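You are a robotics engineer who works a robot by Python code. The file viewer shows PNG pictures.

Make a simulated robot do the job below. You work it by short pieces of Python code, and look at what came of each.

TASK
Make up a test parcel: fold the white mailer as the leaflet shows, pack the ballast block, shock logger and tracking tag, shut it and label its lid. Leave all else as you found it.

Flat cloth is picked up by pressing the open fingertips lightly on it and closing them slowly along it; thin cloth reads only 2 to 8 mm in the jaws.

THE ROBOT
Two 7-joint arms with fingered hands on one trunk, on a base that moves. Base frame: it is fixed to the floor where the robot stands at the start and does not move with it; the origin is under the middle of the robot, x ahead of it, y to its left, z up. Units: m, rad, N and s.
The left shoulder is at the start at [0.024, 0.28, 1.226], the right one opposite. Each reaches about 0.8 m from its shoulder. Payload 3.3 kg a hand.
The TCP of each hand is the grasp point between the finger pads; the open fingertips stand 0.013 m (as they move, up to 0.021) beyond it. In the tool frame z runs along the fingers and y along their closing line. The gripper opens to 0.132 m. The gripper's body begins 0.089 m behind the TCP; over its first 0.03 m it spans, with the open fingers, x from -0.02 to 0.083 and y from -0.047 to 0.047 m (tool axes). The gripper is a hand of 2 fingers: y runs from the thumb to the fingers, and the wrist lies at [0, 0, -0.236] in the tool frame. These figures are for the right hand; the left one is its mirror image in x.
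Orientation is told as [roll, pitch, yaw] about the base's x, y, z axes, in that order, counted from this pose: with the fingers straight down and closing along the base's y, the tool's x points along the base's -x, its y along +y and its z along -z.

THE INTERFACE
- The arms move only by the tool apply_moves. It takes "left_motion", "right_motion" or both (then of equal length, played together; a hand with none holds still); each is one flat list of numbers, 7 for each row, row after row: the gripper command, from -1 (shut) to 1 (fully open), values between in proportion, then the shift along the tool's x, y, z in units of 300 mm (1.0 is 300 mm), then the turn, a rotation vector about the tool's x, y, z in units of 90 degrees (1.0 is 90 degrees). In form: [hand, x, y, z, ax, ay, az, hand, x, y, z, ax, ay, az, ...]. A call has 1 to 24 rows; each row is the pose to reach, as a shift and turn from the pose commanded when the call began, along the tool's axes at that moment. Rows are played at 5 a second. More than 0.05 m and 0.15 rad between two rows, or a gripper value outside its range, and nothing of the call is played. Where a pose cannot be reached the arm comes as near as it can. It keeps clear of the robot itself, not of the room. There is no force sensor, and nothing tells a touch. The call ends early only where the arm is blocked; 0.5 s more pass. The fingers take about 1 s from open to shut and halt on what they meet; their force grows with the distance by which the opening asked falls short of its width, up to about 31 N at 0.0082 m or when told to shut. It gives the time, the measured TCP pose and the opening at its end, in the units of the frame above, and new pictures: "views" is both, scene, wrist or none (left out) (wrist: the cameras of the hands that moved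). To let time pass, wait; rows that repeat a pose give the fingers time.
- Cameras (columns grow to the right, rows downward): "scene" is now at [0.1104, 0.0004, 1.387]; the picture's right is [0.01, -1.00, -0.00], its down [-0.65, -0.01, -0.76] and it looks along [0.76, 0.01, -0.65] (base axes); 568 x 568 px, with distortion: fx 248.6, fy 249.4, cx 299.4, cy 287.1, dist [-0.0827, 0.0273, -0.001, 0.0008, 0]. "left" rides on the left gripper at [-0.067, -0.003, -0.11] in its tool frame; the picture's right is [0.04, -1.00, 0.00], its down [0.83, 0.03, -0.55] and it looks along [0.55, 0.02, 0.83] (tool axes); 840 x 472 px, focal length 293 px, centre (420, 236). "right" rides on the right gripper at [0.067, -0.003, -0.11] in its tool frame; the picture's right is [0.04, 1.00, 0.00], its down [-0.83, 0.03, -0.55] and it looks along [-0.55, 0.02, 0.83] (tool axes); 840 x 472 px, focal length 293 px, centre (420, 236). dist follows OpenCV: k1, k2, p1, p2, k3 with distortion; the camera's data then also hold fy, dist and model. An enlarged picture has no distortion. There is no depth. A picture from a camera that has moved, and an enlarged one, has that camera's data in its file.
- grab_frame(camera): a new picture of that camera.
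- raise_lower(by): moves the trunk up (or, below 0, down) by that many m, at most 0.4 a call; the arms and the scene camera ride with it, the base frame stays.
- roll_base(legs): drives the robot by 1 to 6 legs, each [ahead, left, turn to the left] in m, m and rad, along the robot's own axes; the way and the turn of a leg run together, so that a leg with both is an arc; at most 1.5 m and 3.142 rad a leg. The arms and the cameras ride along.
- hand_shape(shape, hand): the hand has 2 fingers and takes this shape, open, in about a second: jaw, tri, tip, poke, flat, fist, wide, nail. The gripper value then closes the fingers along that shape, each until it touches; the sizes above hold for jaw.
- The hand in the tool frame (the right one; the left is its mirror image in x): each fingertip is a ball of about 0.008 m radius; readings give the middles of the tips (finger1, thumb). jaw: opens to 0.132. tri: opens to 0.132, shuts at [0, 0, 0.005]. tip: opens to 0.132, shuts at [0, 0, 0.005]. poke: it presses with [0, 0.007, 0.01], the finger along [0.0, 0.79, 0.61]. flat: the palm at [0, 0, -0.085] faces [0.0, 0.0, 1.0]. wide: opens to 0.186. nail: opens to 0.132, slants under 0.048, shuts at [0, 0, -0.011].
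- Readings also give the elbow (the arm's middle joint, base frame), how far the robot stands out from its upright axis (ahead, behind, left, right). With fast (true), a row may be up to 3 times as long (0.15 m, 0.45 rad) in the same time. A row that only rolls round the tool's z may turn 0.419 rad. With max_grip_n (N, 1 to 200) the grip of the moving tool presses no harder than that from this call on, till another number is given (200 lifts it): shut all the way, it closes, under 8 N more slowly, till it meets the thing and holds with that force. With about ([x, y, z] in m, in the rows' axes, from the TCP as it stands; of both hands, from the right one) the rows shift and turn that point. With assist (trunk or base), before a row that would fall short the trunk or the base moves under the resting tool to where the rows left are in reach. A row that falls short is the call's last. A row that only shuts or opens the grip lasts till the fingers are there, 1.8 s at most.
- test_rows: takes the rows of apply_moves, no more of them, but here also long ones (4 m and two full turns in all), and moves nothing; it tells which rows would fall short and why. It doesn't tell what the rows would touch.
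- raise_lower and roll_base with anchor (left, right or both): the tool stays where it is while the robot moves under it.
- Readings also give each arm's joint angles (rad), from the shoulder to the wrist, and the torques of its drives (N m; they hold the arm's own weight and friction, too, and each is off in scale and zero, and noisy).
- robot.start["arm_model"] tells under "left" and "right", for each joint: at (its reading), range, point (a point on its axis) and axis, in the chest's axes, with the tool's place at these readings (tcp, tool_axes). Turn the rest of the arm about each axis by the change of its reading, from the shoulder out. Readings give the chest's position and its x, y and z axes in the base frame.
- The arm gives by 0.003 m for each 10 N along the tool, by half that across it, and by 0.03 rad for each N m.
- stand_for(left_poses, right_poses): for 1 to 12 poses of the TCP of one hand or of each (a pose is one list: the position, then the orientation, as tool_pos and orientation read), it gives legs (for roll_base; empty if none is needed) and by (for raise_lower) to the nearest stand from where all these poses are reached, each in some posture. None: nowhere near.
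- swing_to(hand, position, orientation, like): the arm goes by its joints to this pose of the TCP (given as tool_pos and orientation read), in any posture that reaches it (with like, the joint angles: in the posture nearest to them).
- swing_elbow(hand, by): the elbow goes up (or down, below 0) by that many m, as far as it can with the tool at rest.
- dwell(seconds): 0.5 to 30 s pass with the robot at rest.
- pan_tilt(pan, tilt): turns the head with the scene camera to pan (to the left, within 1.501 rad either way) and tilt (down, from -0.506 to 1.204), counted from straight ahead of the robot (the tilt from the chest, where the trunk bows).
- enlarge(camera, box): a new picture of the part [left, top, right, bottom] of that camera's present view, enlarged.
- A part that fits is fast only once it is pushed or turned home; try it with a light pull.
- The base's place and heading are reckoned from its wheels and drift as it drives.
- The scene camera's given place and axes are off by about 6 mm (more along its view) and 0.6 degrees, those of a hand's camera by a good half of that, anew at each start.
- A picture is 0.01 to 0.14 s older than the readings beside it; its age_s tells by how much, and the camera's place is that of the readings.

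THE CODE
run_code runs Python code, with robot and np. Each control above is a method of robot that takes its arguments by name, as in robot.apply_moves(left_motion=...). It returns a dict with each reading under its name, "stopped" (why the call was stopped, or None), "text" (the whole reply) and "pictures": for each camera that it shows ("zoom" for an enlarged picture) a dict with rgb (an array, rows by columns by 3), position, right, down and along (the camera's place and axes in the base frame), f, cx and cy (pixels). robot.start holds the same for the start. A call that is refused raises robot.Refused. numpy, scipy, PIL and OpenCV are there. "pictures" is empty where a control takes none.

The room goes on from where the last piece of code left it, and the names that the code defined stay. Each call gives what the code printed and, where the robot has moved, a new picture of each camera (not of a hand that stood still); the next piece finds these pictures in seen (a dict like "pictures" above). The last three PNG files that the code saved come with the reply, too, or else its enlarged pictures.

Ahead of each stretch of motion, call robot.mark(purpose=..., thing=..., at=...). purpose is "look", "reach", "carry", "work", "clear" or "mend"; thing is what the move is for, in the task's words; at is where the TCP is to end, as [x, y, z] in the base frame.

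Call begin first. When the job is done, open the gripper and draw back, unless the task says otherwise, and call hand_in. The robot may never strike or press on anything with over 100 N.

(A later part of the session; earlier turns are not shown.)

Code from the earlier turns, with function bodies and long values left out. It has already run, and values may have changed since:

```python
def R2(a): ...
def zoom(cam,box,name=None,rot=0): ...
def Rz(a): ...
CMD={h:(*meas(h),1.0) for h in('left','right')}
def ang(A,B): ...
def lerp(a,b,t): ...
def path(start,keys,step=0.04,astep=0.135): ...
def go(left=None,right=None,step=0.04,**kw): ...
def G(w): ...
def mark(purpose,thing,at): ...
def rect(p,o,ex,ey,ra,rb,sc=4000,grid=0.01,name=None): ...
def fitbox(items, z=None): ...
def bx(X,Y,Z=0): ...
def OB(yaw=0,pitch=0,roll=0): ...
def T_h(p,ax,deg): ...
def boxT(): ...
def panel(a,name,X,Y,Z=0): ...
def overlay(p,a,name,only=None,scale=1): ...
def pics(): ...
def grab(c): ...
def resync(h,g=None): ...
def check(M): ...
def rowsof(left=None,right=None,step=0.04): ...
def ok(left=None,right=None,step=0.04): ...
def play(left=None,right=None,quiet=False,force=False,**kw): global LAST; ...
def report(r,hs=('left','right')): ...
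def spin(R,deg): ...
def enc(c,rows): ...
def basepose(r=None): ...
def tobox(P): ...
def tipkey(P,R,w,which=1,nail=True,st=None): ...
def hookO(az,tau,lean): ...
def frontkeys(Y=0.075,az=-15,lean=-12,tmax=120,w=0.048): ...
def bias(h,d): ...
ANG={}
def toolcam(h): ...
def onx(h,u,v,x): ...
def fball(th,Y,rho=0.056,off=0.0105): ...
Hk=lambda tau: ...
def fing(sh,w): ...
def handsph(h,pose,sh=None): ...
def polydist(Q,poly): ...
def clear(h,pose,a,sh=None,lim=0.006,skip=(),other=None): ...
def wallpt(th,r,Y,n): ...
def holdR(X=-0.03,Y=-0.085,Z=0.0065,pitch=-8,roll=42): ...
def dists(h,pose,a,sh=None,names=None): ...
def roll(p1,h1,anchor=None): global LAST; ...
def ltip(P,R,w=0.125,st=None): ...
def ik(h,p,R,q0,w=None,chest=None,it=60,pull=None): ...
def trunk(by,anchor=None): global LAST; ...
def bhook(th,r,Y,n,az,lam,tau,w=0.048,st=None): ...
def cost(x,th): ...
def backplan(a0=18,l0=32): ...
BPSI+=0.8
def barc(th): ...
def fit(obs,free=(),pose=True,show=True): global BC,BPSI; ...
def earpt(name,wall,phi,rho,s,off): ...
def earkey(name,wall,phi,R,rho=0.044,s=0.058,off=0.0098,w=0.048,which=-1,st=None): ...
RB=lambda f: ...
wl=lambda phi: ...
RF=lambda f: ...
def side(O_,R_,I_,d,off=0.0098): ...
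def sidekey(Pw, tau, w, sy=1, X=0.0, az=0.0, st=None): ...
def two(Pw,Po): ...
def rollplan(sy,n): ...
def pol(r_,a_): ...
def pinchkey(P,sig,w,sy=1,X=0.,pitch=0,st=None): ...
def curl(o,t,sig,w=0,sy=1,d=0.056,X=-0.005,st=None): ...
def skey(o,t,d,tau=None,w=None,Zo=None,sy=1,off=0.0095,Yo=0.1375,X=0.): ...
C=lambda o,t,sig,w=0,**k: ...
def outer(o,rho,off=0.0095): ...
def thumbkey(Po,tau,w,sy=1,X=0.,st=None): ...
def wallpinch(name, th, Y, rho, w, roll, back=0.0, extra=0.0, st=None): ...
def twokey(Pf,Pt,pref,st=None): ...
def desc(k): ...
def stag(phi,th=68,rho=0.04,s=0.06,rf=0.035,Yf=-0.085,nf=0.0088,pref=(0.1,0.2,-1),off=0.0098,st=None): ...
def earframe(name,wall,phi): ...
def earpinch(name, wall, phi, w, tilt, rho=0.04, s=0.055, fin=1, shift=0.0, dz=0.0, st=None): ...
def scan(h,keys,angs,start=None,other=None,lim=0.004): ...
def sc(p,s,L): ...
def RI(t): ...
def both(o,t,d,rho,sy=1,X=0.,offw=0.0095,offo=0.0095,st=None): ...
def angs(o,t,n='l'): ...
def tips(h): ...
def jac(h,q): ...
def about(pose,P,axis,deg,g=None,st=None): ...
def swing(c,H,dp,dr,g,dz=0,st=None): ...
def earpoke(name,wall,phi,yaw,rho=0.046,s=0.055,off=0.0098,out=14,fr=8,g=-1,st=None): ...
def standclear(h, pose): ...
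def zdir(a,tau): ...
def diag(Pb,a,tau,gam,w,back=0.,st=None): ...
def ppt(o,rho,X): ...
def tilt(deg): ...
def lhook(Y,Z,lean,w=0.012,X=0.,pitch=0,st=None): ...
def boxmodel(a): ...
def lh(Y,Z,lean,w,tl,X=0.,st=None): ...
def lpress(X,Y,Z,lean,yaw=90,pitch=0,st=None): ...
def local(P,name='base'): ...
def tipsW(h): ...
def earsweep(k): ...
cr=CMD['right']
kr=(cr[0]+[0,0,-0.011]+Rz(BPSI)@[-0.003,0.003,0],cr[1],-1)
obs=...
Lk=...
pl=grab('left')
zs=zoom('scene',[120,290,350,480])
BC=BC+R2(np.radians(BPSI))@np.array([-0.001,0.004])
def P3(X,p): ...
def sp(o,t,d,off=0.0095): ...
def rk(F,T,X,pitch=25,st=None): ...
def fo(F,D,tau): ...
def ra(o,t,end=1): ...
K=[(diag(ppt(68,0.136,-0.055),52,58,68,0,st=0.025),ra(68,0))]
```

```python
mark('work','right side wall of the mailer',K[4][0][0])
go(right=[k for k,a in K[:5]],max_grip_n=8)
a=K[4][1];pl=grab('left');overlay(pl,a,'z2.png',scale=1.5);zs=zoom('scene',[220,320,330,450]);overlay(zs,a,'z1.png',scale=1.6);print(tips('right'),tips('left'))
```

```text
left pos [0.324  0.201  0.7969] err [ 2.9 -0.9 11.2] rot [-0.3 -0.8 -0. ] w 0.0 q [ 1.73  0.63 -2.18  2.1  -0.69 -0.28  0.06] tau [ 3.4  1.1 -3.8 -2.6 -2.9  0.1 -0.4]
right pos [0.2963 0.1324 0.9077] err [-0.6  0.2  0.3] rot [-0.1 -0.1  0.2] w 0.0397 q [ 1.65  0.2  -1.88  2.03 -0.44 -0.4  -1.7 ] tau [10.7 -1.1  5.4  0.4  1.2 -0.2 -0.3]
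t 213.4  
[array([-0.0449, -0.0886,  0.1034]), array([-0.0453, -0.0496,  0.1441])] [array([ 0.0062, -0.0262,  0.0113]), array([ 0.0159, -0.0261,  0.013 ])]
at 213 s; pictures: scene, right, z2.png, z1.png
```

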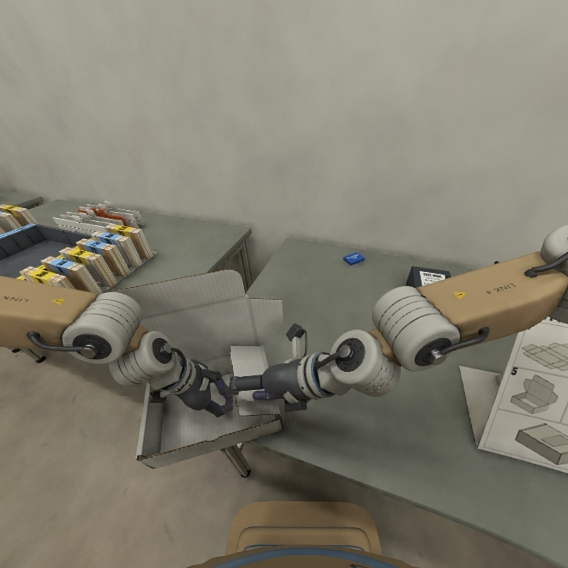

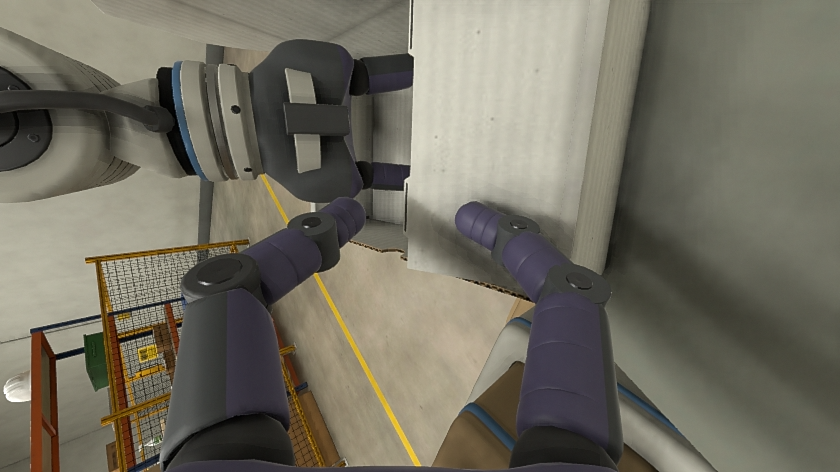

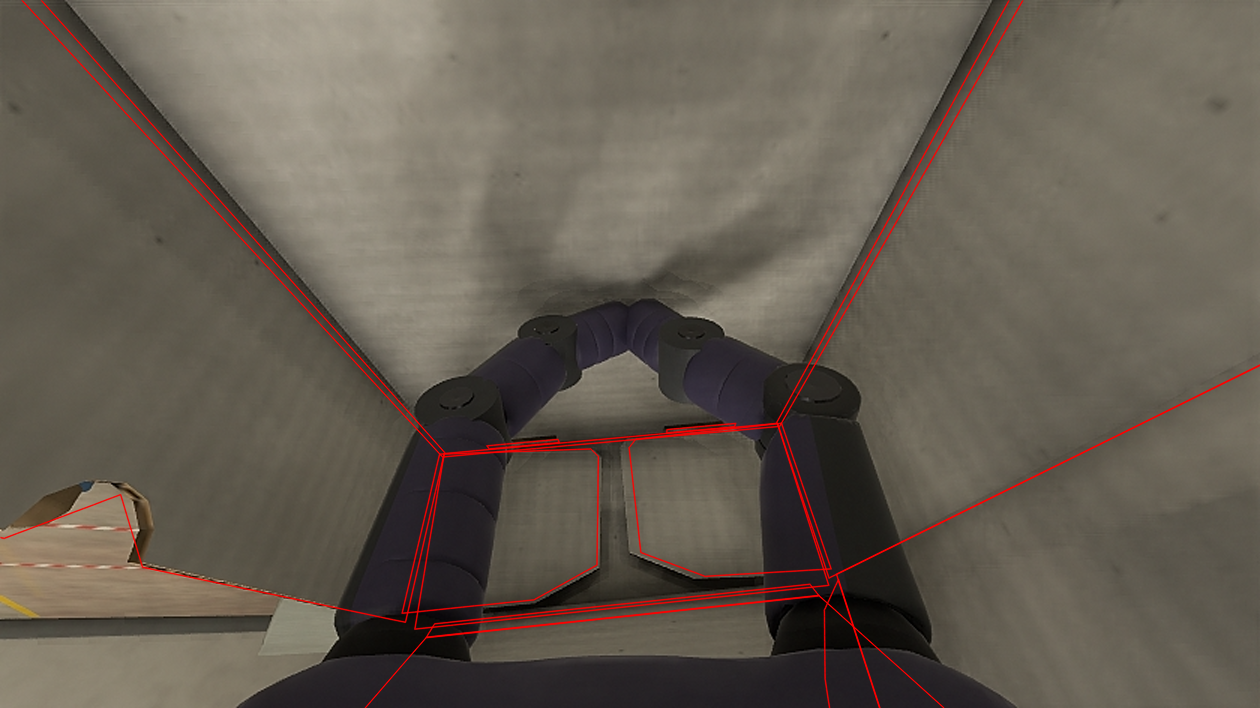

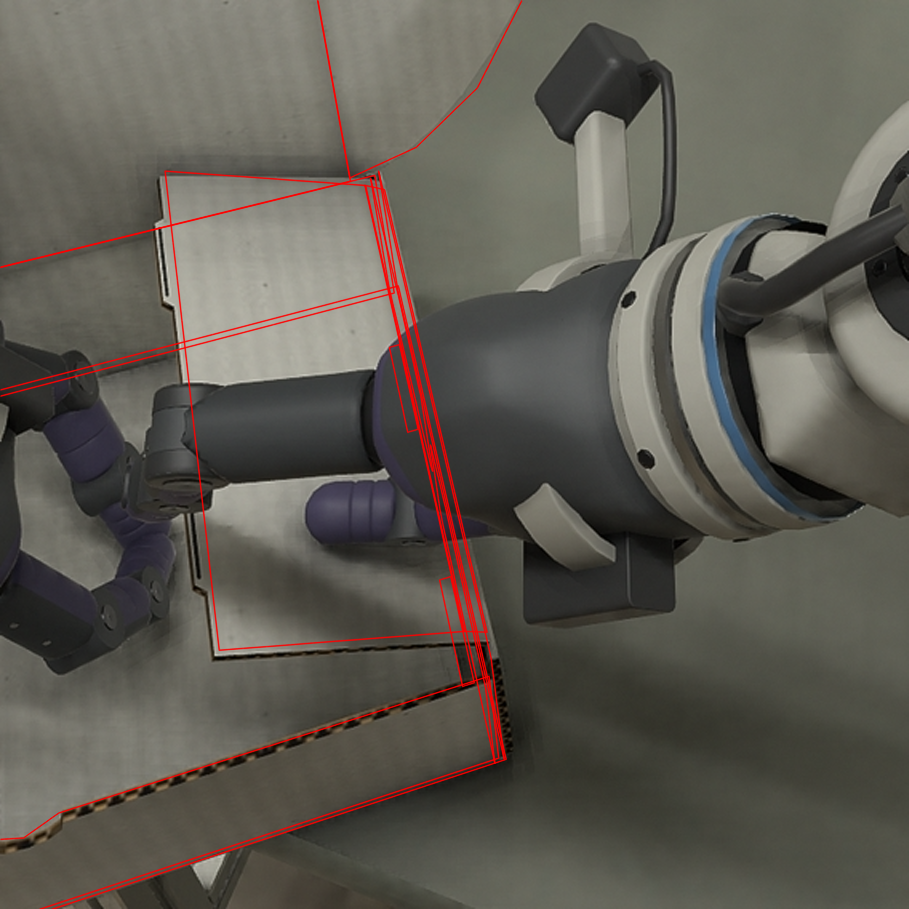

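```python
mark('work','right inner wall of the mailer',K[7][0][0])
go(right=[k for k,a in K[5:7]])
a=K[6][1];zs=zoom('scene',[220,320,330,450]);overlay(zs,a,'z1.png',scale=1.4);print(tips('right'))
```

```text
left pos [0.324  0.2011 0.7969] err [ 2.9 -0.8 11.2] rot [-0.4 -0.8 -0. ] w 0.0 q [ 1.72  0.62 -2.18  2.08 -0.68 -0.28  0.05] tau [ 3.4  1.5 -4.2 -2.6 -3.1  0.1 -0.3]
right pos [0.3194 0.112  0.8789] err [-0.7  0.4  0.1] rot [0.  0.2 0.1] w 0.054 q [ 1.82 -0.27 -1.8   1.65 -1.16 -0.13 -1.5 ] tau [ 9.5  0.7  4.3 -1.3  0.  -0.4 -0.3]
t 215.4  
[array([-0.0329, -0.1325,  0.0892]), array([-0.0339, -0.063 ,  0.0985])]
at 215 s; pictures: scene, right, z1.png
```

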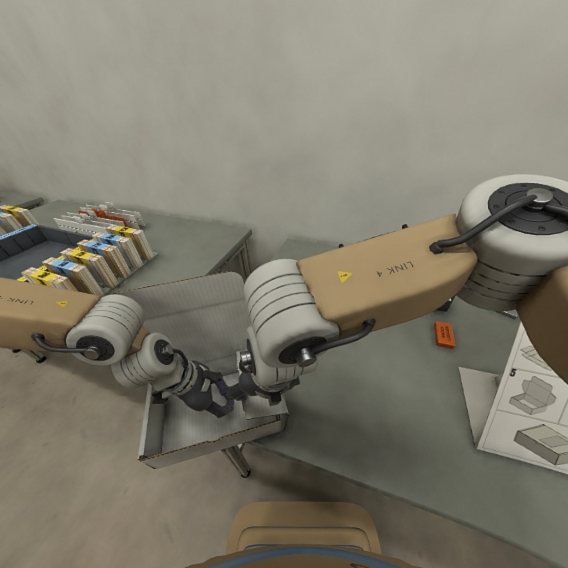

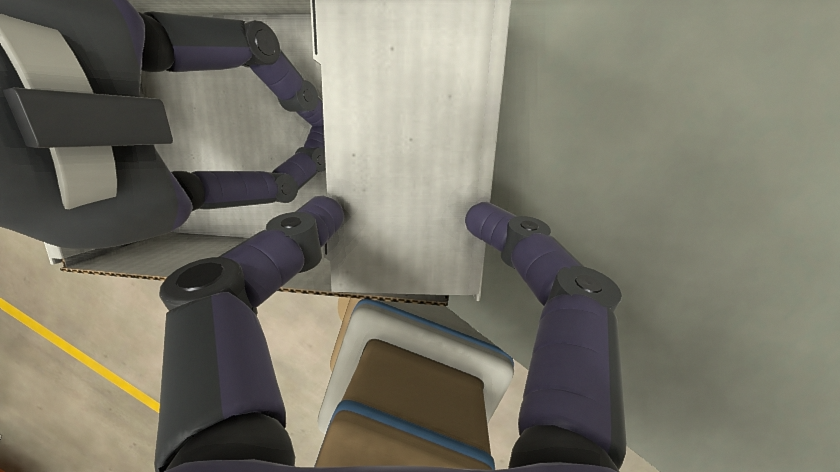

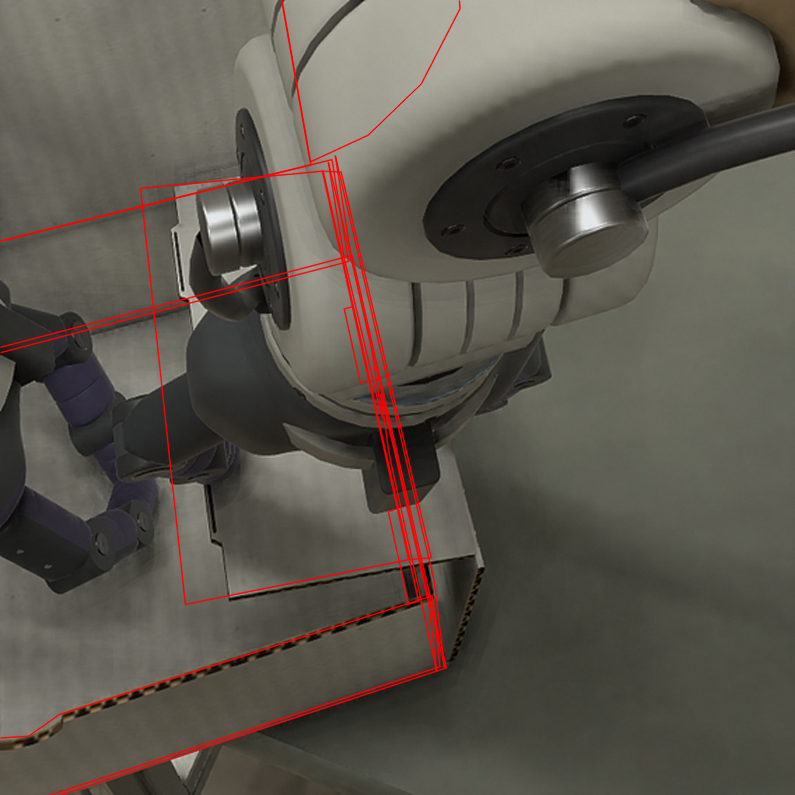

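```python
seq=[((0.142,0.089),(0.0675,0.0965)),((0.151,0.086),(0.069,0.0955)),((0.158,0.078),(0.0695,0.095)),((0.159,0.066),(0.0695,0.0945)),((0.154,0.054),(0.0695,0.094)),((0.146,0.052),(0.0695,0.092)),((0.139,0.051),(0.069,0.089)),((0.133,0.05),(0.068,0.086))]
KK=[rk(F,T,-0.031,17,0.012) for F,T in seq]
scan('right',KK,[ra(78,89)]*5+[ra(82,88),ra(88,86),ra(90,86)])
mark('work','right side wall of the mailer',KK[-1][0])
go(right=KK)
a=ra(90,88);zs=zoom('scene',[220,320,330,450]);overlay(zs,a,'z1.png',scale=1.4);print(tips('right'))
```

```text
0 1 box [-0.032 -0.105  0.098] z [ 0.29  0.1  -0.95] yaw 180 w 0.058 [{'Ir': 'ttip-3o'}]
1 1 box [-0.032 -0.111  0.095] z [ 0.29  0.11 -0.95] yaw 180 w 0.066 [{'Ir': 'ttip-5o'}]
2 1 box [-0.032 -0.115  0.091] z [ 0.29  0.18 -0.94] yaw 180 w 0.074 [{'Ir': 'ttip-5o'}]
3 1 box [-0.032 -0.116  0.085] z [ 0.29  0.29 -0.91] yaw 180 w 0.077 [{'Ir': 'ttip-5o'}]
4 1 box [-0.032 -0.114  0.078] z [ 0.29  0.41 -0.86] yaw 180 w 0.077 [{'Ir': 'ttip-6o'}]
5 1 box [-0.032 -0.11   0.076] z [ 0.29  0.44 -0.85] yaw 180 w 0.07 [{'Or': 'ftip+1o', 'Ir': 'ttip-4o'}]
6 1 box [-0.032 -0.106  0.074] z [ 0.29  0.46 -0.84] yaw 180 w 0.063 [{'Or': 'ftip-0o', 'Ir': 'ttip-2o'}]
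7 1 box [-0.032 -0.103  0.072] z [ 0.29  0.46 -0.84] yaw -180 w 0.058 [{'eFr': 'ftip-2o', 'Or': 'ftip-4o', 'Ir': 'ttip-3o'}]
left pos [0.3241 0.2012 0.7969] err [ 2.9 -0.7 11.2] rot [-0.3 -0.8 -0. ] w 0.0 q [ 1.73  0.63 -2.18  2.09 -0.69 -0.28  0.05] tau [ 3.5  0.9 -3.7 -2.6 -2.8  0.1 -0.3]
right pos [0.3217 0.1128 0.8526] err [-0.6  0.8 -0.6] rot [-0.  -0.3 -0.1] w 0.0635 q [ 1.58  0.09 -1.79  1.82 -0.81 -0.3  -1.76] tau [10.3 -1.6  5.5  0.3  1.1 -0.1 -0.4]
t 217.5  
[array([-0.0317, -0.1304,  0.0504]), array([-0.0311, -0.0614,  0.0899])]
at 218 s; pictures: scene, right, z1.png
```

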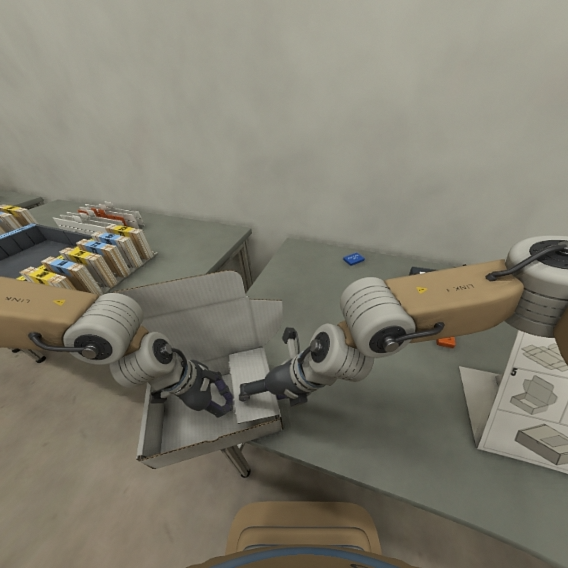

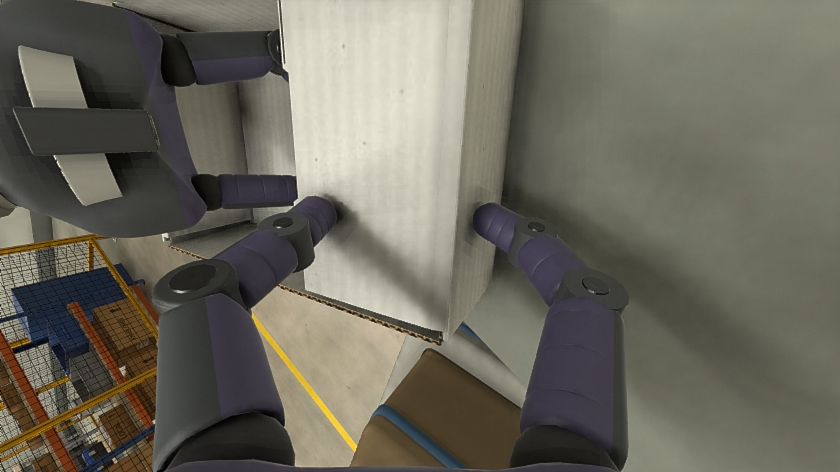

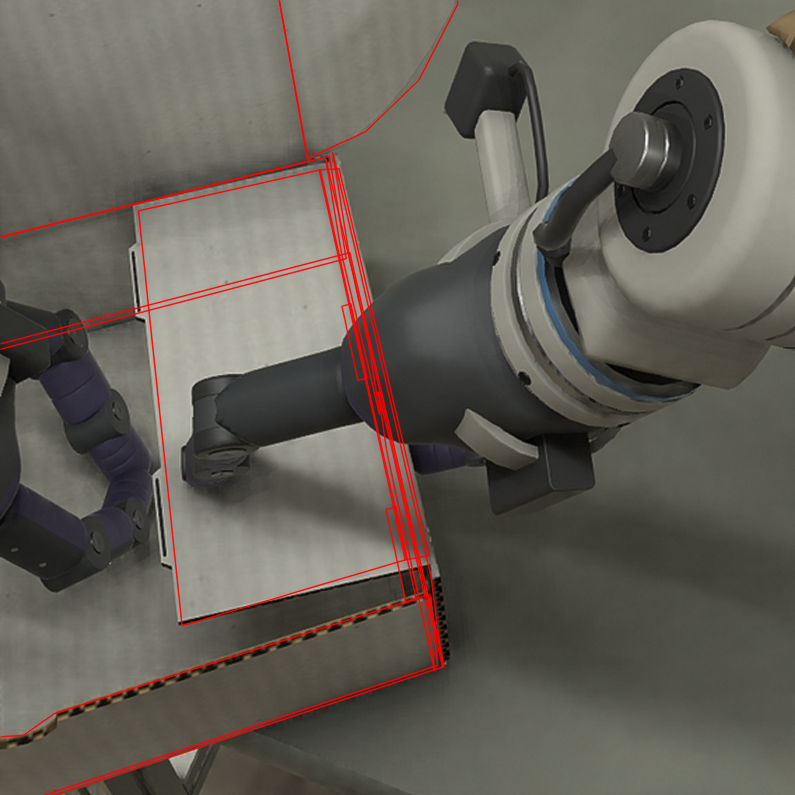

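```python
BC=BC+R2(np.radians(BPSI))@np.array([0,0.0035])
KK=[rk(outer(90,rho,0.005),sp(90,t,d,0.007),X,15,0.01) for t,d,rho,X in((100,.053,.05,-.027),(118,.054,.043,-.022),(135,.057,.031,-.017),(150,.061,.019,-.013))]
scan('right',KK,[ra(90,t) for t in(100,118,135,150)])
mark('work','right inner wall of the mailer',KK[-1][0])
go(right=KK,max_grip_n=15)
a=ra(90,150);zs=zoom('scene',[220,320,330,450]);overlay(zs,a,'z1.png',scale=1.4);print(tips('right'));z2=zoom('left',[300,240,540,420],'z2.png',rot=180)
```

```text
0 2 box [-0.028 -0.101  0.064] z [ 0.26  0.31 -0.91] yaw 180 w 0.054 [{'eFr': 'ftip-2o', 'Or': 'ftip-5o', 'Ir': 'ttip-3o'}]
1 2 box [-0.023 -0.101  0.052] z [ 0.26  0.18 -0.95] yaw -180 w 0.049 [{'eFr': 'ftip-2o', 'Or': 'ftip-5o', 'Ir': 'ttip-3o'}]
2 2 box [-0.018 -0.104  0.038] z [ 0.26  0.13 -0.96] yaw 180 w 0.042 [{'eFr': 'ftip-2o', 'Or': 'ftip-5o', 'Ir': 'ttip-3o'}]
3 2 box [-0.014 -0.108  0.025] z [ 0.26  0.11 -0.96] yaw -180 w 0.033 [{'eFr': 'ftip-2o', 'Or': 'ftip-5o', 'Ir': 'ttip-3o'}]
left pos [0.3244 0.2016 0.7969] err [ 3.3 -0.3 11.2] rot [-0.3 -0.8 -0. ] w 0.0 q [ 1.74  0.62 -2.2   2.09 -0.67 -0.28  0.06] tau [ 3.5  0.3 -3.2 -2.4 -2.3  0.2 -0.3]
right pos [0.3384 0.1168 0.8084] err [-1.  -1.7  2.2] rot [-0.4 -0.1 -0.1] w 0.0352 q [ 1.52 -0.29 -1.77  1.35 -1.22 -0.27 -1.81] tau [ 9.4 -2.7  5.8  0.7  2.2 -0.2 -0.4]
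t 220.3  
[array([-0.0154, -0.1332,  0.0218]), array([-0.015 , -0.0888,  0.028 ])]
at 221 s; pictures: scene, right, z1.png, z2.png
```

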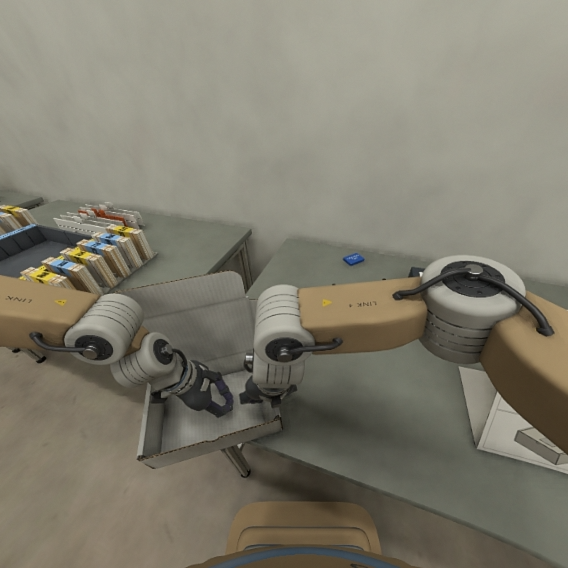

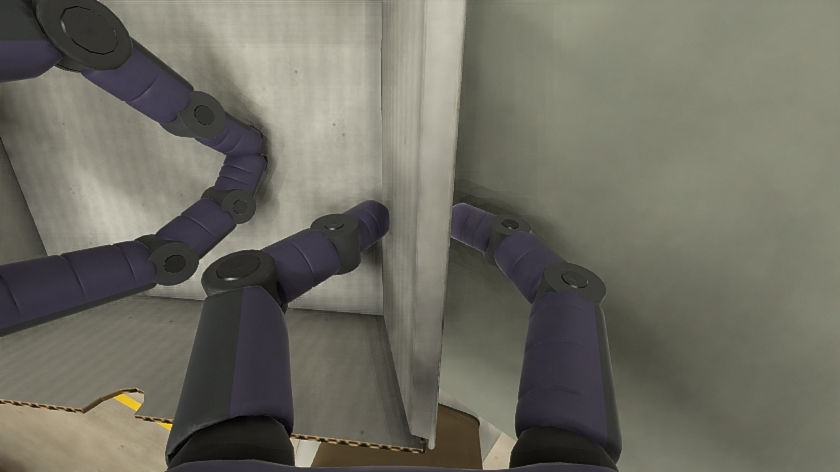

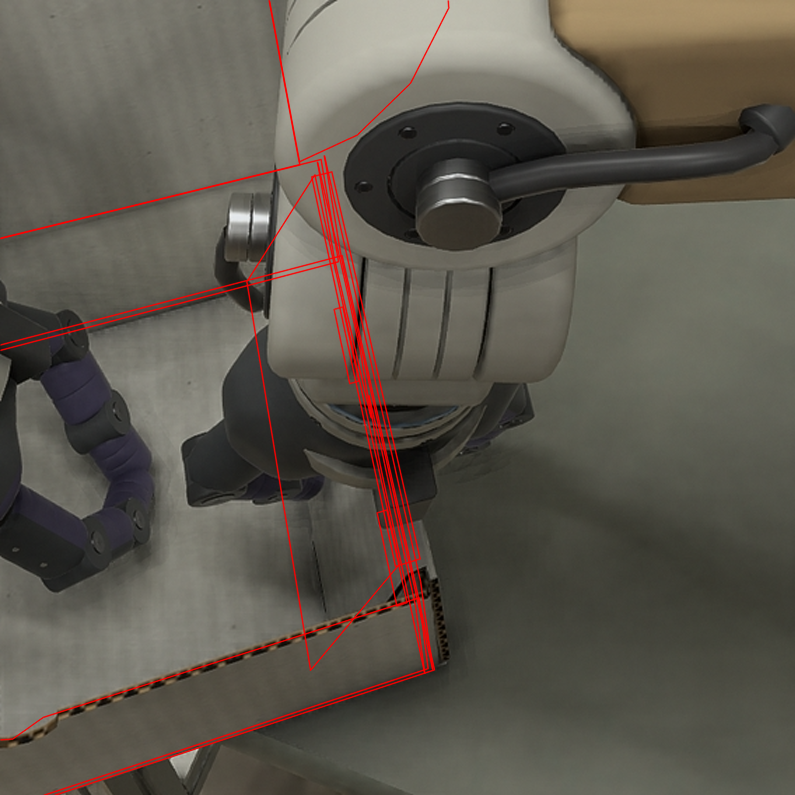

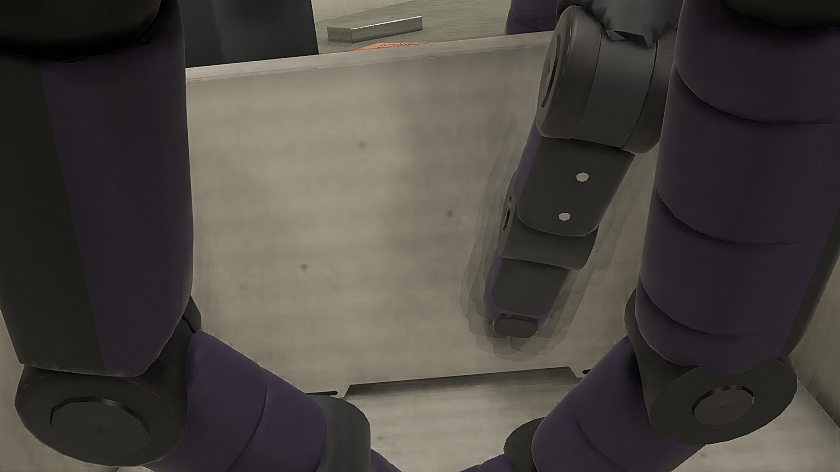

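```python
k1=rk(outer(90,0.02,0.0105),sp(90,151,0.058,0.0095),-0.011,15,0.01);k2=rk(outer(90,0.013,0.0105),sp(90,152,0.064,0.0095),-0.009,15,0.008)
def rp(Y,Z,roll,g,X=-0.009,st=None):
    k=(bx(X,Y,Z),OB(180,-15,roll),g);return k if st is None else k+(st,)
k3=rp(-0.1165,0.017,-2,G(0.02),st=0.005);k4=rp(-0.1205,0.0185,3,-1,st=0.004);k5=rp(-0.1235,0.021,12,-1,st=0.003)
scan('right',[k1,k2,k3,k4,k5],[ra(90,t) for t in(151,152,165,172,180)])
mark('work','right inner wall of the mailer',k5[0])
go(right=[k1,k2,k3,k4,k4,k5,k5],max_grip_n=200)
a=ra(90,180);zs=zoom('scene',[220,320,330,450]);overlay(zs,a,'z1.png',scale=1.4);print(tips('right'));z2=zoom('left',[300,240,540,420],'z2.png',rot=180)
```

```text
0 1 box [-0.012 -0.111  0.027] z [ 0.26  0.14 -0.96] yaw -180 w 0.039 [{'eFr': 'ftip+4o', 'Or': 'ftip+1o', 'Ir': 'ttip-0o'}]
1 1 box [-0.01  -0.11   0.021] z [ 0.26  0.15 -0.95] yaw 180 w 0.041 [{'eFr': 'ftip+4o', 'Or': 'ftip+1o', 'Ir': 'ttip-0o'}]
2 2 box [-0.009 -0.116  0.017] z [ 0.26 -0.03 -0.97] yaw 180 w 0.02 [{'base': 'ttip+4i', 'eFr': 'ftip-0o', 'Or': 'ftip-3o', 'Ir': 'ttip-6o'}]
3 2 box [-0.009 -0.121  0.018] z [ 0.26  0.05 -0.96] yaw 180 w 0.0 [{'eFr': 'ftip-7o', 'Or': 'ftip-8i', 'Ir': 'ttip-8o'}]
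4 2 box [-0.009 -0.123  0.021] z [ 0.26  0.2  -0.94] yaw 180 w 0.0 [{'eFr': 'ftip-5o', 'Or': 'ftip-8o', 'Ir': 'ttip-6o'}]
TEST 10 rows: ["right hand would fall short: row 4, 5, 6, 7 (row 4: the arm would meet the robot's body; short by 0.005 m and 0.14 rad; another posture of the arm reaches the last pose; with assist the robot looks for a place from which the rows are in reach)"]
Traceback (most recent call last):
  File "code158", line 7, in <module>
    go(right=[k1,k2,k3,k4,k4,k5,k5],max_grip_n=200)
    ~~^^^^^^^^^^^^^^^^^^^^^^^^^^^^^^^^^^^^^^^^^^^^^
  File "code17", line 52, in go
    return play(left and path(CMD['left'],left,step),right and path(CMD['right'],right,step),**kw)
  File "code32", line 21, in play
    if not force and not check(M): raise RuntimeError('not in reach; nothing moved')
                                   ^^^^^^^^^^^^^^^^^^^^^^^^^^^^^^^^^^^^^^^^^^^^^^^^^
RuntimeError: not in reach; nothing moved
at 221 s; pictures: scene
```

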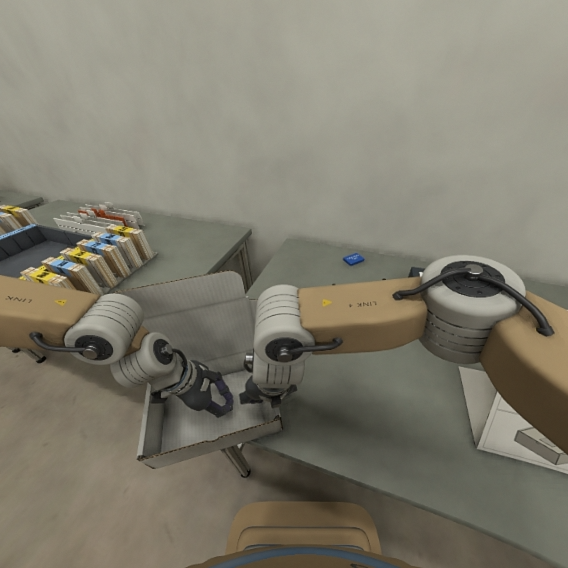

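```python
k3=rp(-0.1165,0.0165,8,G(0.02),st=0.005);k4=rp(-0.1205,0.0175,11,-1,st=0.004);k5=rp(-0.1235,0.020,19,-1,st=0.003)
scan('right',[k1,k2,k3,k4,k5],[ra(90,t) for t in(151,152,165,172,180)])
mark('work','right inner wall of the mailer',k5[0])
go(right=[k1,k2,k3,k4,k4,k5,k5],max_grip_n=200)
a=ra(90,180);zs=zoom('scene',[220,320,330,450]);overlay(zs,a,'z1.png',scale=1.4);print(tips('right'));z2=zoom('left',[300,240,540,420],'z2.png',rot=180)
```

```text
0 1 box [-0.012 -0.111  0.027] z [ 0.26  0.14 -0.96] yaw -180 w 0.039 [{'eFr': 'ftip+4o', 'Or': 'ftip+1o', 'Ir': 'ttip-0o'}]
1 1 box [-0.01  -0.11   0.021] z [ 0.26  0.15 -0.95] yaw 180 w 0.041 [{'eFr': 'ftip+4o', 'Or': 'ftip+1o', 'Ir': 'ttip-0o'}]
2 2 box [-0.009 -0.116  0.016] z [ 0.26  0.13 -0.96] yaw 180 w 0.02 [{'base': 'ftip+4i', 'eFr': 'ftip-1o', 'Or': 'ftip-4o', 'Ir': 'ttip-4o'}]
3 2 box [-0.009 -0.121  0.017] z [ 0.26  0.18 -0.95] yaw 180 w 0.0 [{'eFr': 'ftip-8o', 'Or': 'ftip-8i', 'Ir': 'ttip-8i'}]
4 2 box [-0.009 -0.123  0.02 ] z [ 0.26  0.31 -0.91] yaw 180 w 0.0 [{'eFr': 'ftip-6o', 'Or': 'ftip-8o', 'Ir': 'ttip-6o'}]
left pos [0.3244 0.2019 0.7968] err [ 3.3 -0.  11.1] rot [-0.3 -0.8 -0. ] w 0.0 q [ 1.74  0.62 -2.2   2.09 -0.67 -0.28  0.06] tau [ 3.2  0.  -3.2 -2.6 -2.3  0.2 -0.3]
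right pos [0.3501 0.1077 0.8009] err [-1.   0.2 -0.1] rot [-0.2 -0.2  0. ] w 0.0154 q [ 1.44 -0.03 -1.74  1.52 -0.99 -0.29 -1.94] tau [13.1 -1.8  7.4  0.2  1.6 -0.8 -0.4]
t 223.0  
[array([-0.0096, -0.1332,  0.0136]), array([-0.0087, -0.113 ,  0.0213])]
at 223 s; pictures: scene, right, z1.png, z2.png
```

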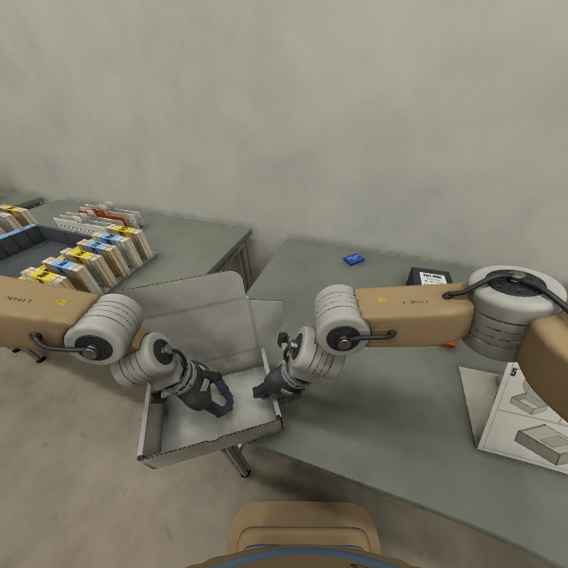

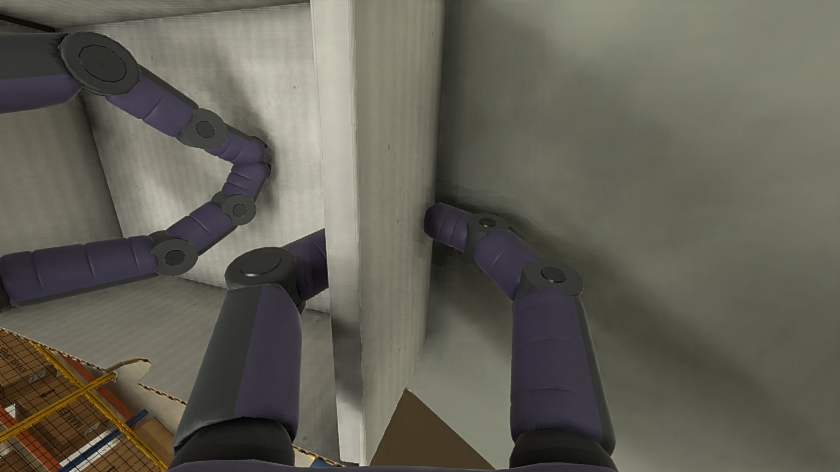

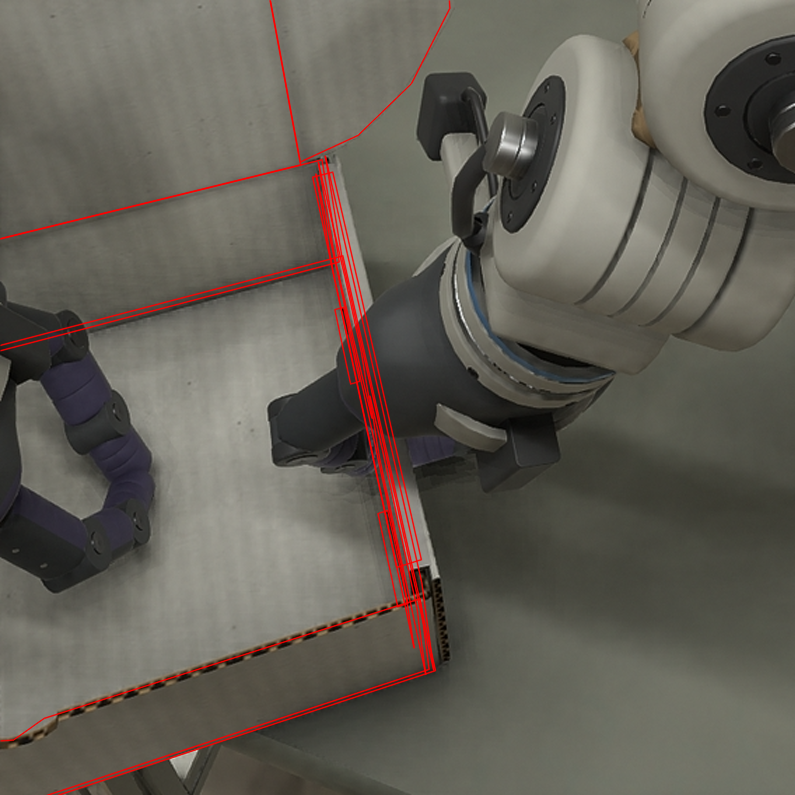

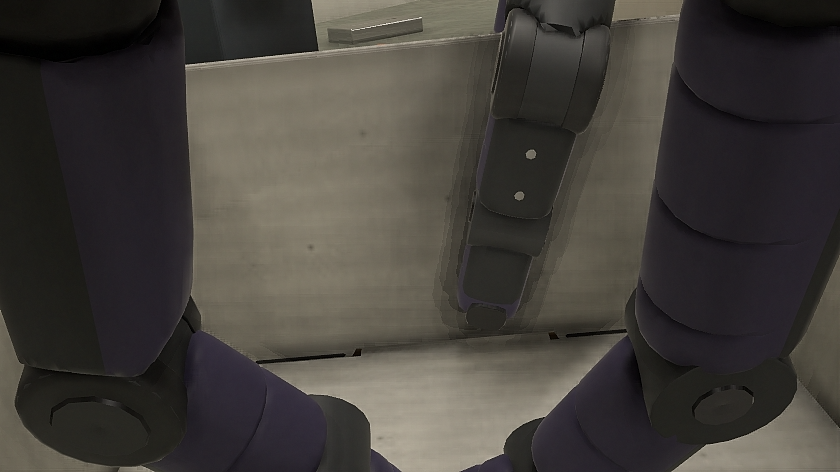

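```python
k6=rp(-0.123,0.0155,12,-1,st=0.003);k7=rp(-0.123,0.0125,8,-1,st=0.003)
mark('work','right inner wall of the mailer',k7[0])
go(right=[k6,k7,k7]);z2=zoom('left',[340,270,500,360],'z2.png',rot=180);print(tips('right'))
ANG.update(Or=90,Rr=95,Ir=85,eFr=90,eBr=90,F=88,B=89)
BC0,PSI0=BC.copy(),BPSI
def moved(k,bc,psi):
    Q=Rz(psi-PSI0);return (np.r_[bc,0]+Q@(k[0]-np.r_[BC0,0]),Q@k[1],k[2])
kh=rp(-0.123,0.0165,14,-1)
drag=[kh[:3]+(0.004,)]+[moved(kh,BC0+(np.array([0.43,0.12])-BC0)*f,PSI0+(8-PSI0)*f)+(0.025,) for f in(0.33,0.66,1)]
Lp=[lpress(0.005,-0.015,0.05,20,90,-4,st=0.03),(np.array([0.27,0.25,0.95]),OB(100,-4,-20),-1)]
scan('left',Lp,[ANG,ANG]);print(ok(right=drag),ok(left=Lp))
```

```text
left pos [0.3244 0.2019 0.7968] err [ 3.3 -0.  11.1] rot [-0.4 -0.9 -0. ] w 0.0 q [ 1.74  0.62 -2.2   2.09 -0.67 -0.28  0.06] tau [ 3.5  0.4 -3.5 -2.3 -2.6  0.4 -0.3]
right pos [0.3501 0.1104 0.7978] err [-0.7  2.6  4.3] rot [ 0.3 -0.1  0.2] w 0.0143 q [ 1.5  -0.22 -1.78  1.38 -1.15 -0.28 -1.87] tau [ 7.8 -0.6  2.   0.  -0.3  0.  -0.3]
t 224.0  
[array([-0.0082, -0.1317,  0.0125]), array([-0.0078, -0.1134,  0.0152])]
0 2 box [ 0.005 -0.013  0.055] z [ 0.07 -0.34 -0.94] yaw 91 w 0.0 []
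1 4 box [-0.016  0.04   0.169] z [ 0.07 -0.34 -0.94] yaw 101 w 0.0 []
True True
at 224 s; pictures: scene, right, z2.png
```

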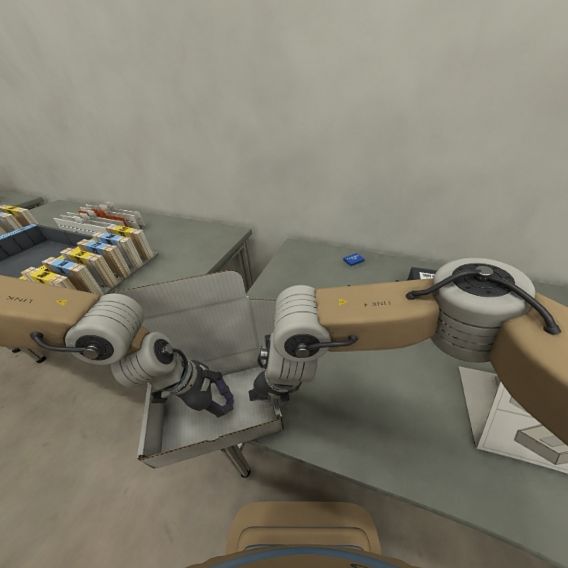

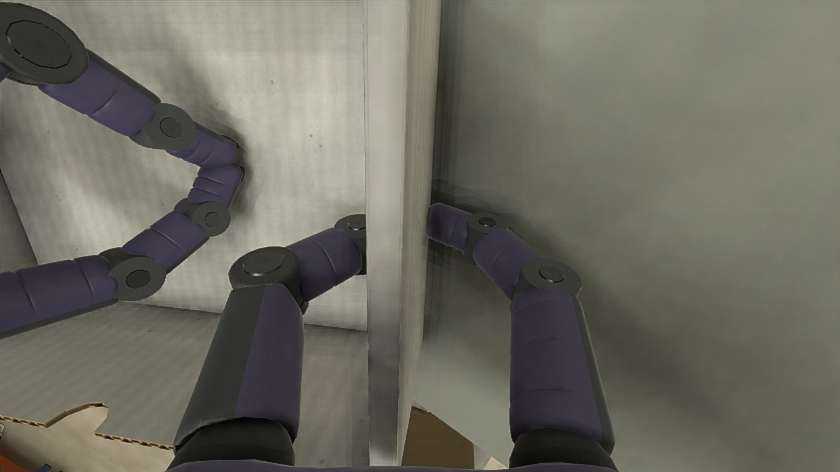

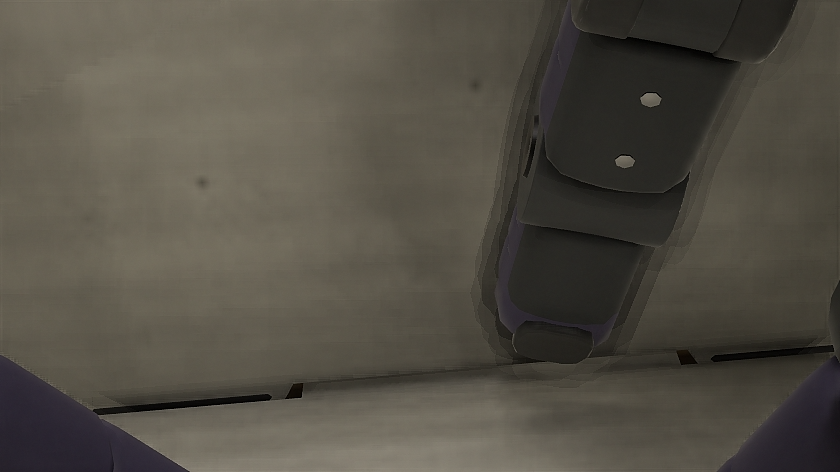

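```python
kh=rp(-0.1225,0.0168,9,-1)
drag=[moved(kh,BC0+(np.array([0.43,0.12])-BC0)*f,PSI0+(8-PSI0)*f)+(0.02,) for f in(0.33,0.66,1)]
Lp=[lpress(0.005,-0.015,0.05,20,90,-4,st=0.03),(np.array([0.26,0.27,0.95]),OB(100,-4,-20),-1)]
Lrows=path(CMD['left'],Lp);Rrows=[CMD['right'],kh,kh,kh]+path(kh,drag);Lrows+=[Lrows[-1]]*(len(Rrows)-len(Lrows))
mark('carry','white mailer',drag[-1][0])
play(Lrows,Rrows)
BC=np.array([0.43,0.12]);BPSI=8
zs=zoom('scene',[130,230,370,470]);overlay(zs,ANG,'z1.png',scale=2);pl=grab('left');overlay(pl,ANG,'z2.png',scale=1.5);print(tips('right'))
```

```text
left pos [0.2601 0.2707 0.9481] err [ 0.1  0.7 -1.9] rot [ 0.2 -0.1 -0.2] w 0.0 q [ 2.31  1.02 -2.11  2.48 -1.01  0.15  0.38] tau [ 8.2 -2.8  4.4 -2.5  0.5  0.  -0.3]
right pos [ 0.4386 -0.0007  0.7995] err [0.5 1.8 1.7] rot [-0.4 -0.1  0.1] w 0.0127 q [ 1.51  0.12 -1.76  1.53 -1.17 -0.32 -1.72] tau [11.6 -0.7  4.  -0.   0.  -0.3 -0.3]
t 227.8  
[array([-0.0076, -0.1316,  0.0139]), array([-0.0074, -0.1119,  0.0183])]
at 228 s; pictures: scene, right, left, z1.png, z2.png
```

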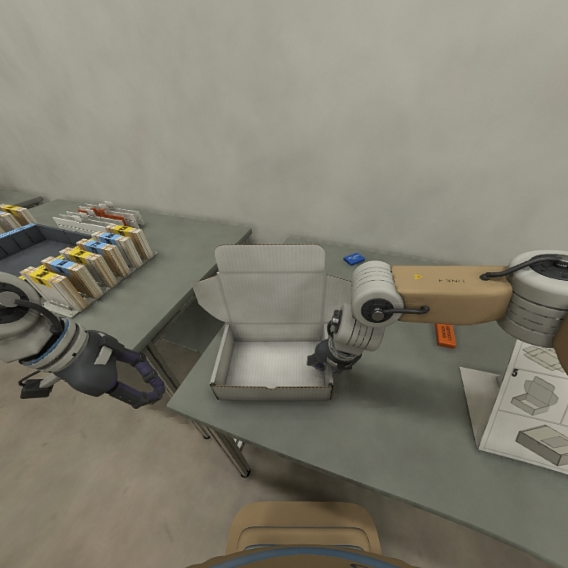

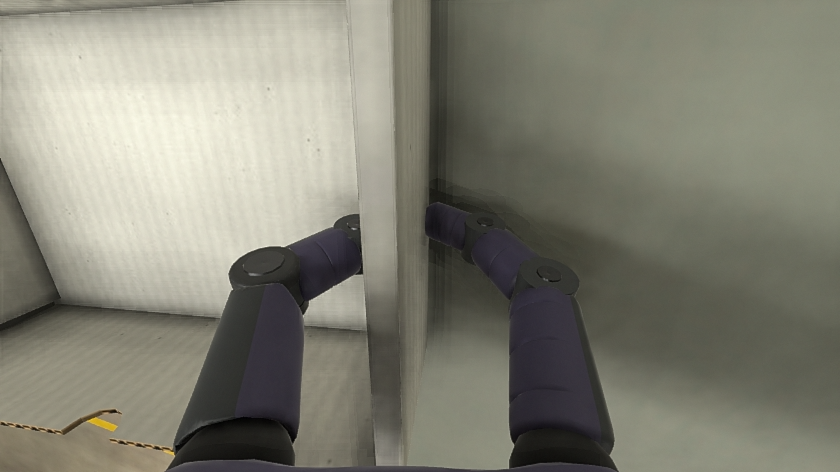

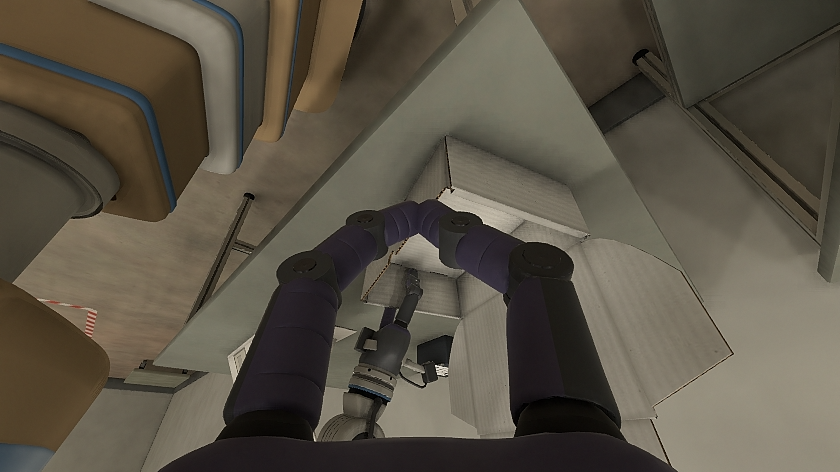

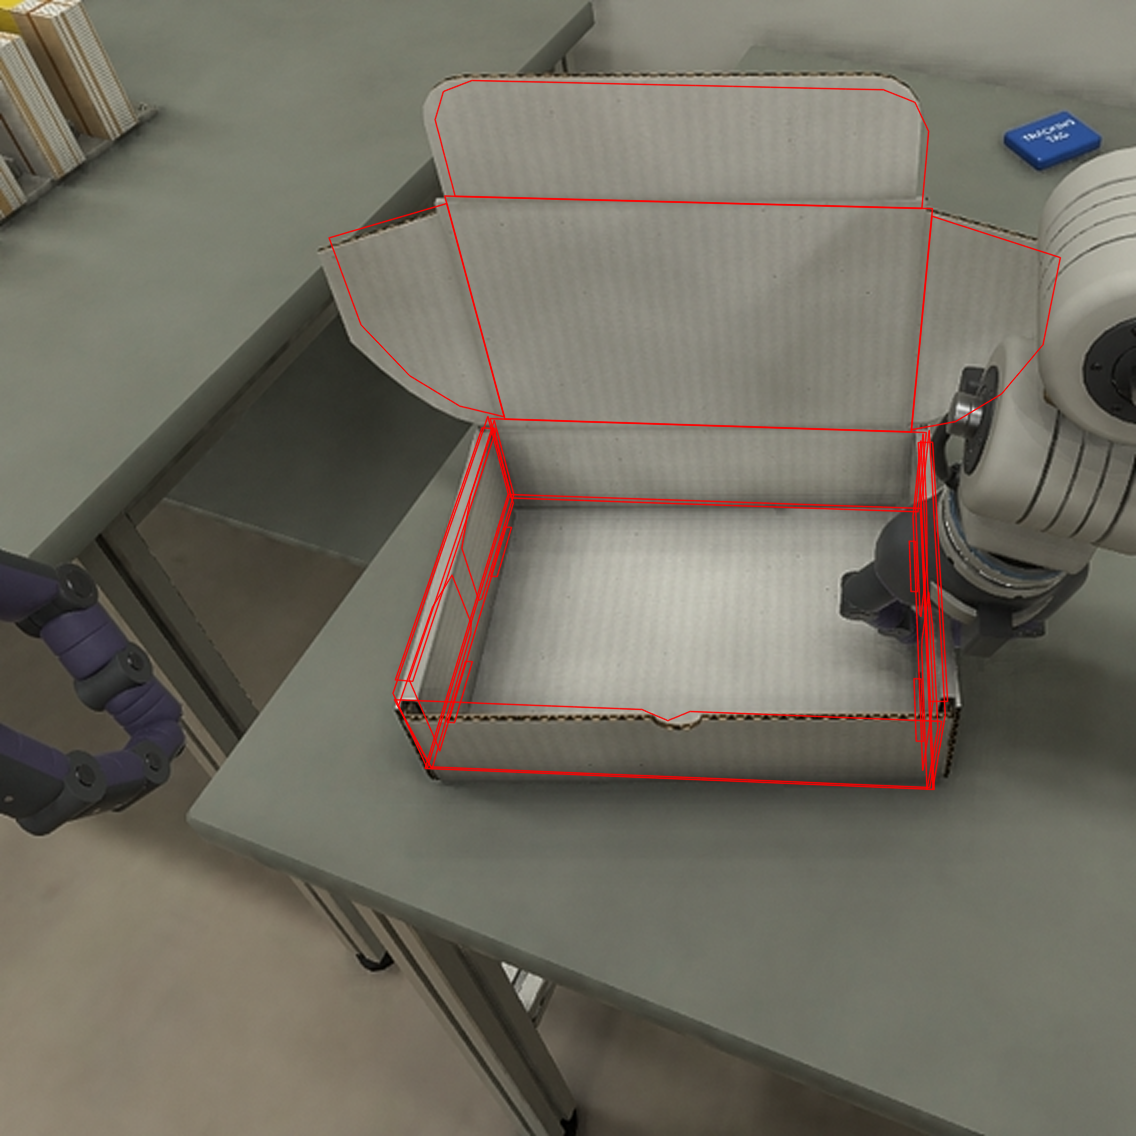

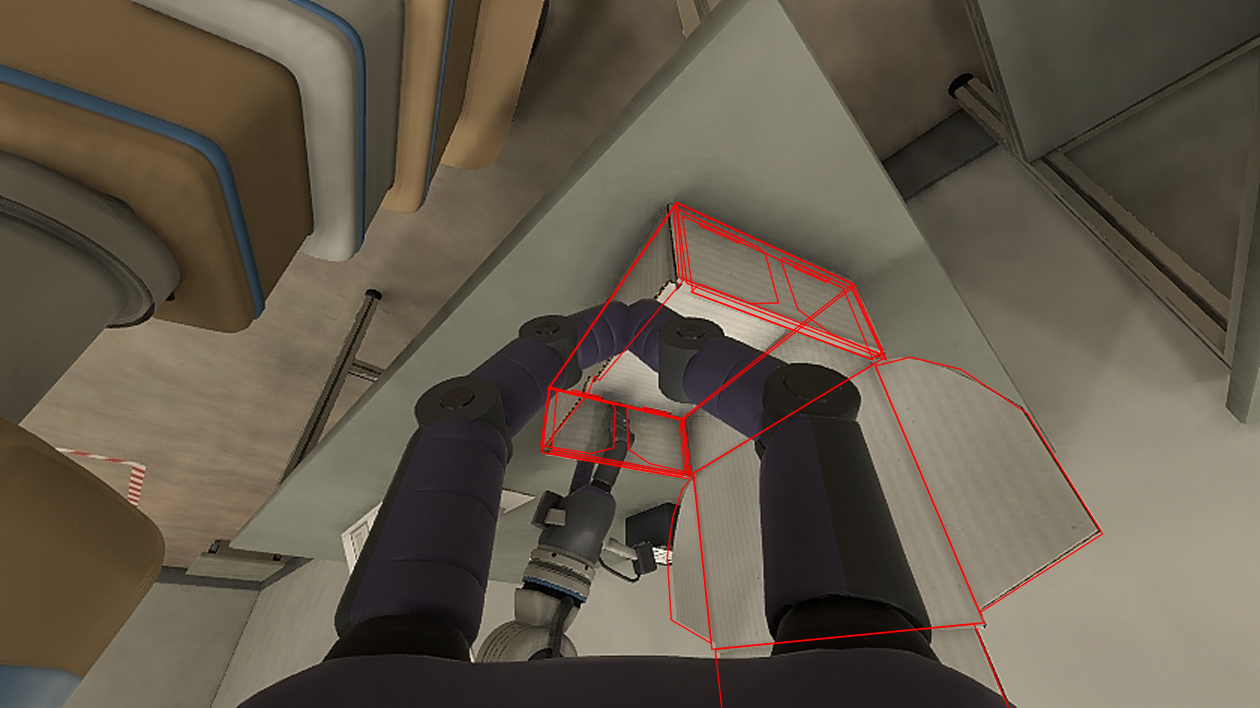

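```python
def rq(X,Y,Z,roll,g,pitch=-10,st=None):
    k=(bx(X,Y,Z),OB(182,pitch,roll),g);return k if st is None else k+(st,)
K1=[rq(-0.008,-0.1225,0.028,8,G(0.036),-14,0.008),rq(-0.005,-0.1225,0.075,4,G(0.036),-11,0.025),rq(-0.002,-0.1225,0.097,2,G(0.015),-9,0.025)]
k2=rq(-0.002,-0.1225,0.093,2,-1,-8,0.004);k3=rq(-0.002,-0.1225,0.0765,2,-1,-8,0.005)
mark('reach','ridge of the right side wall',k2[0])
go(right=K1+[k2]);pr=grab('right');print(tips('right'))
z2=zoom('right',[340,120,500,300],'z2.png')
```

```text
left pos [0.26   0.2706 0.9481] err [ 0.   0.6 -1.9] rot [ 0.2 -0.1 -0.2] w 0.0 q [ 2.32  1.02 -2.1   2.48 -1.01  0.16  0.39] tau [ 7.8 -2.9  4.2 -3.1  0.6 -0.1 -0.4]
right pos [ 0.445  -0.0023  0.876 ] err [-0.1 -0.7  2. ] rot [-0.1 -0.1 -0.1] w 0.0 q [ 1.81 -0.02 -1.86  1.38 -1.27  0.11 -1.74] tau [12.5  0.1  4.6 -1.2  0.1 -0.2 -0.4]
t 230.1  
[array([-0.0016, -0.1293,  0.0897]), array([-0.0017, -0.1179,  0.0914])]
at 230 s; pictures: scene, right, z2.png
```

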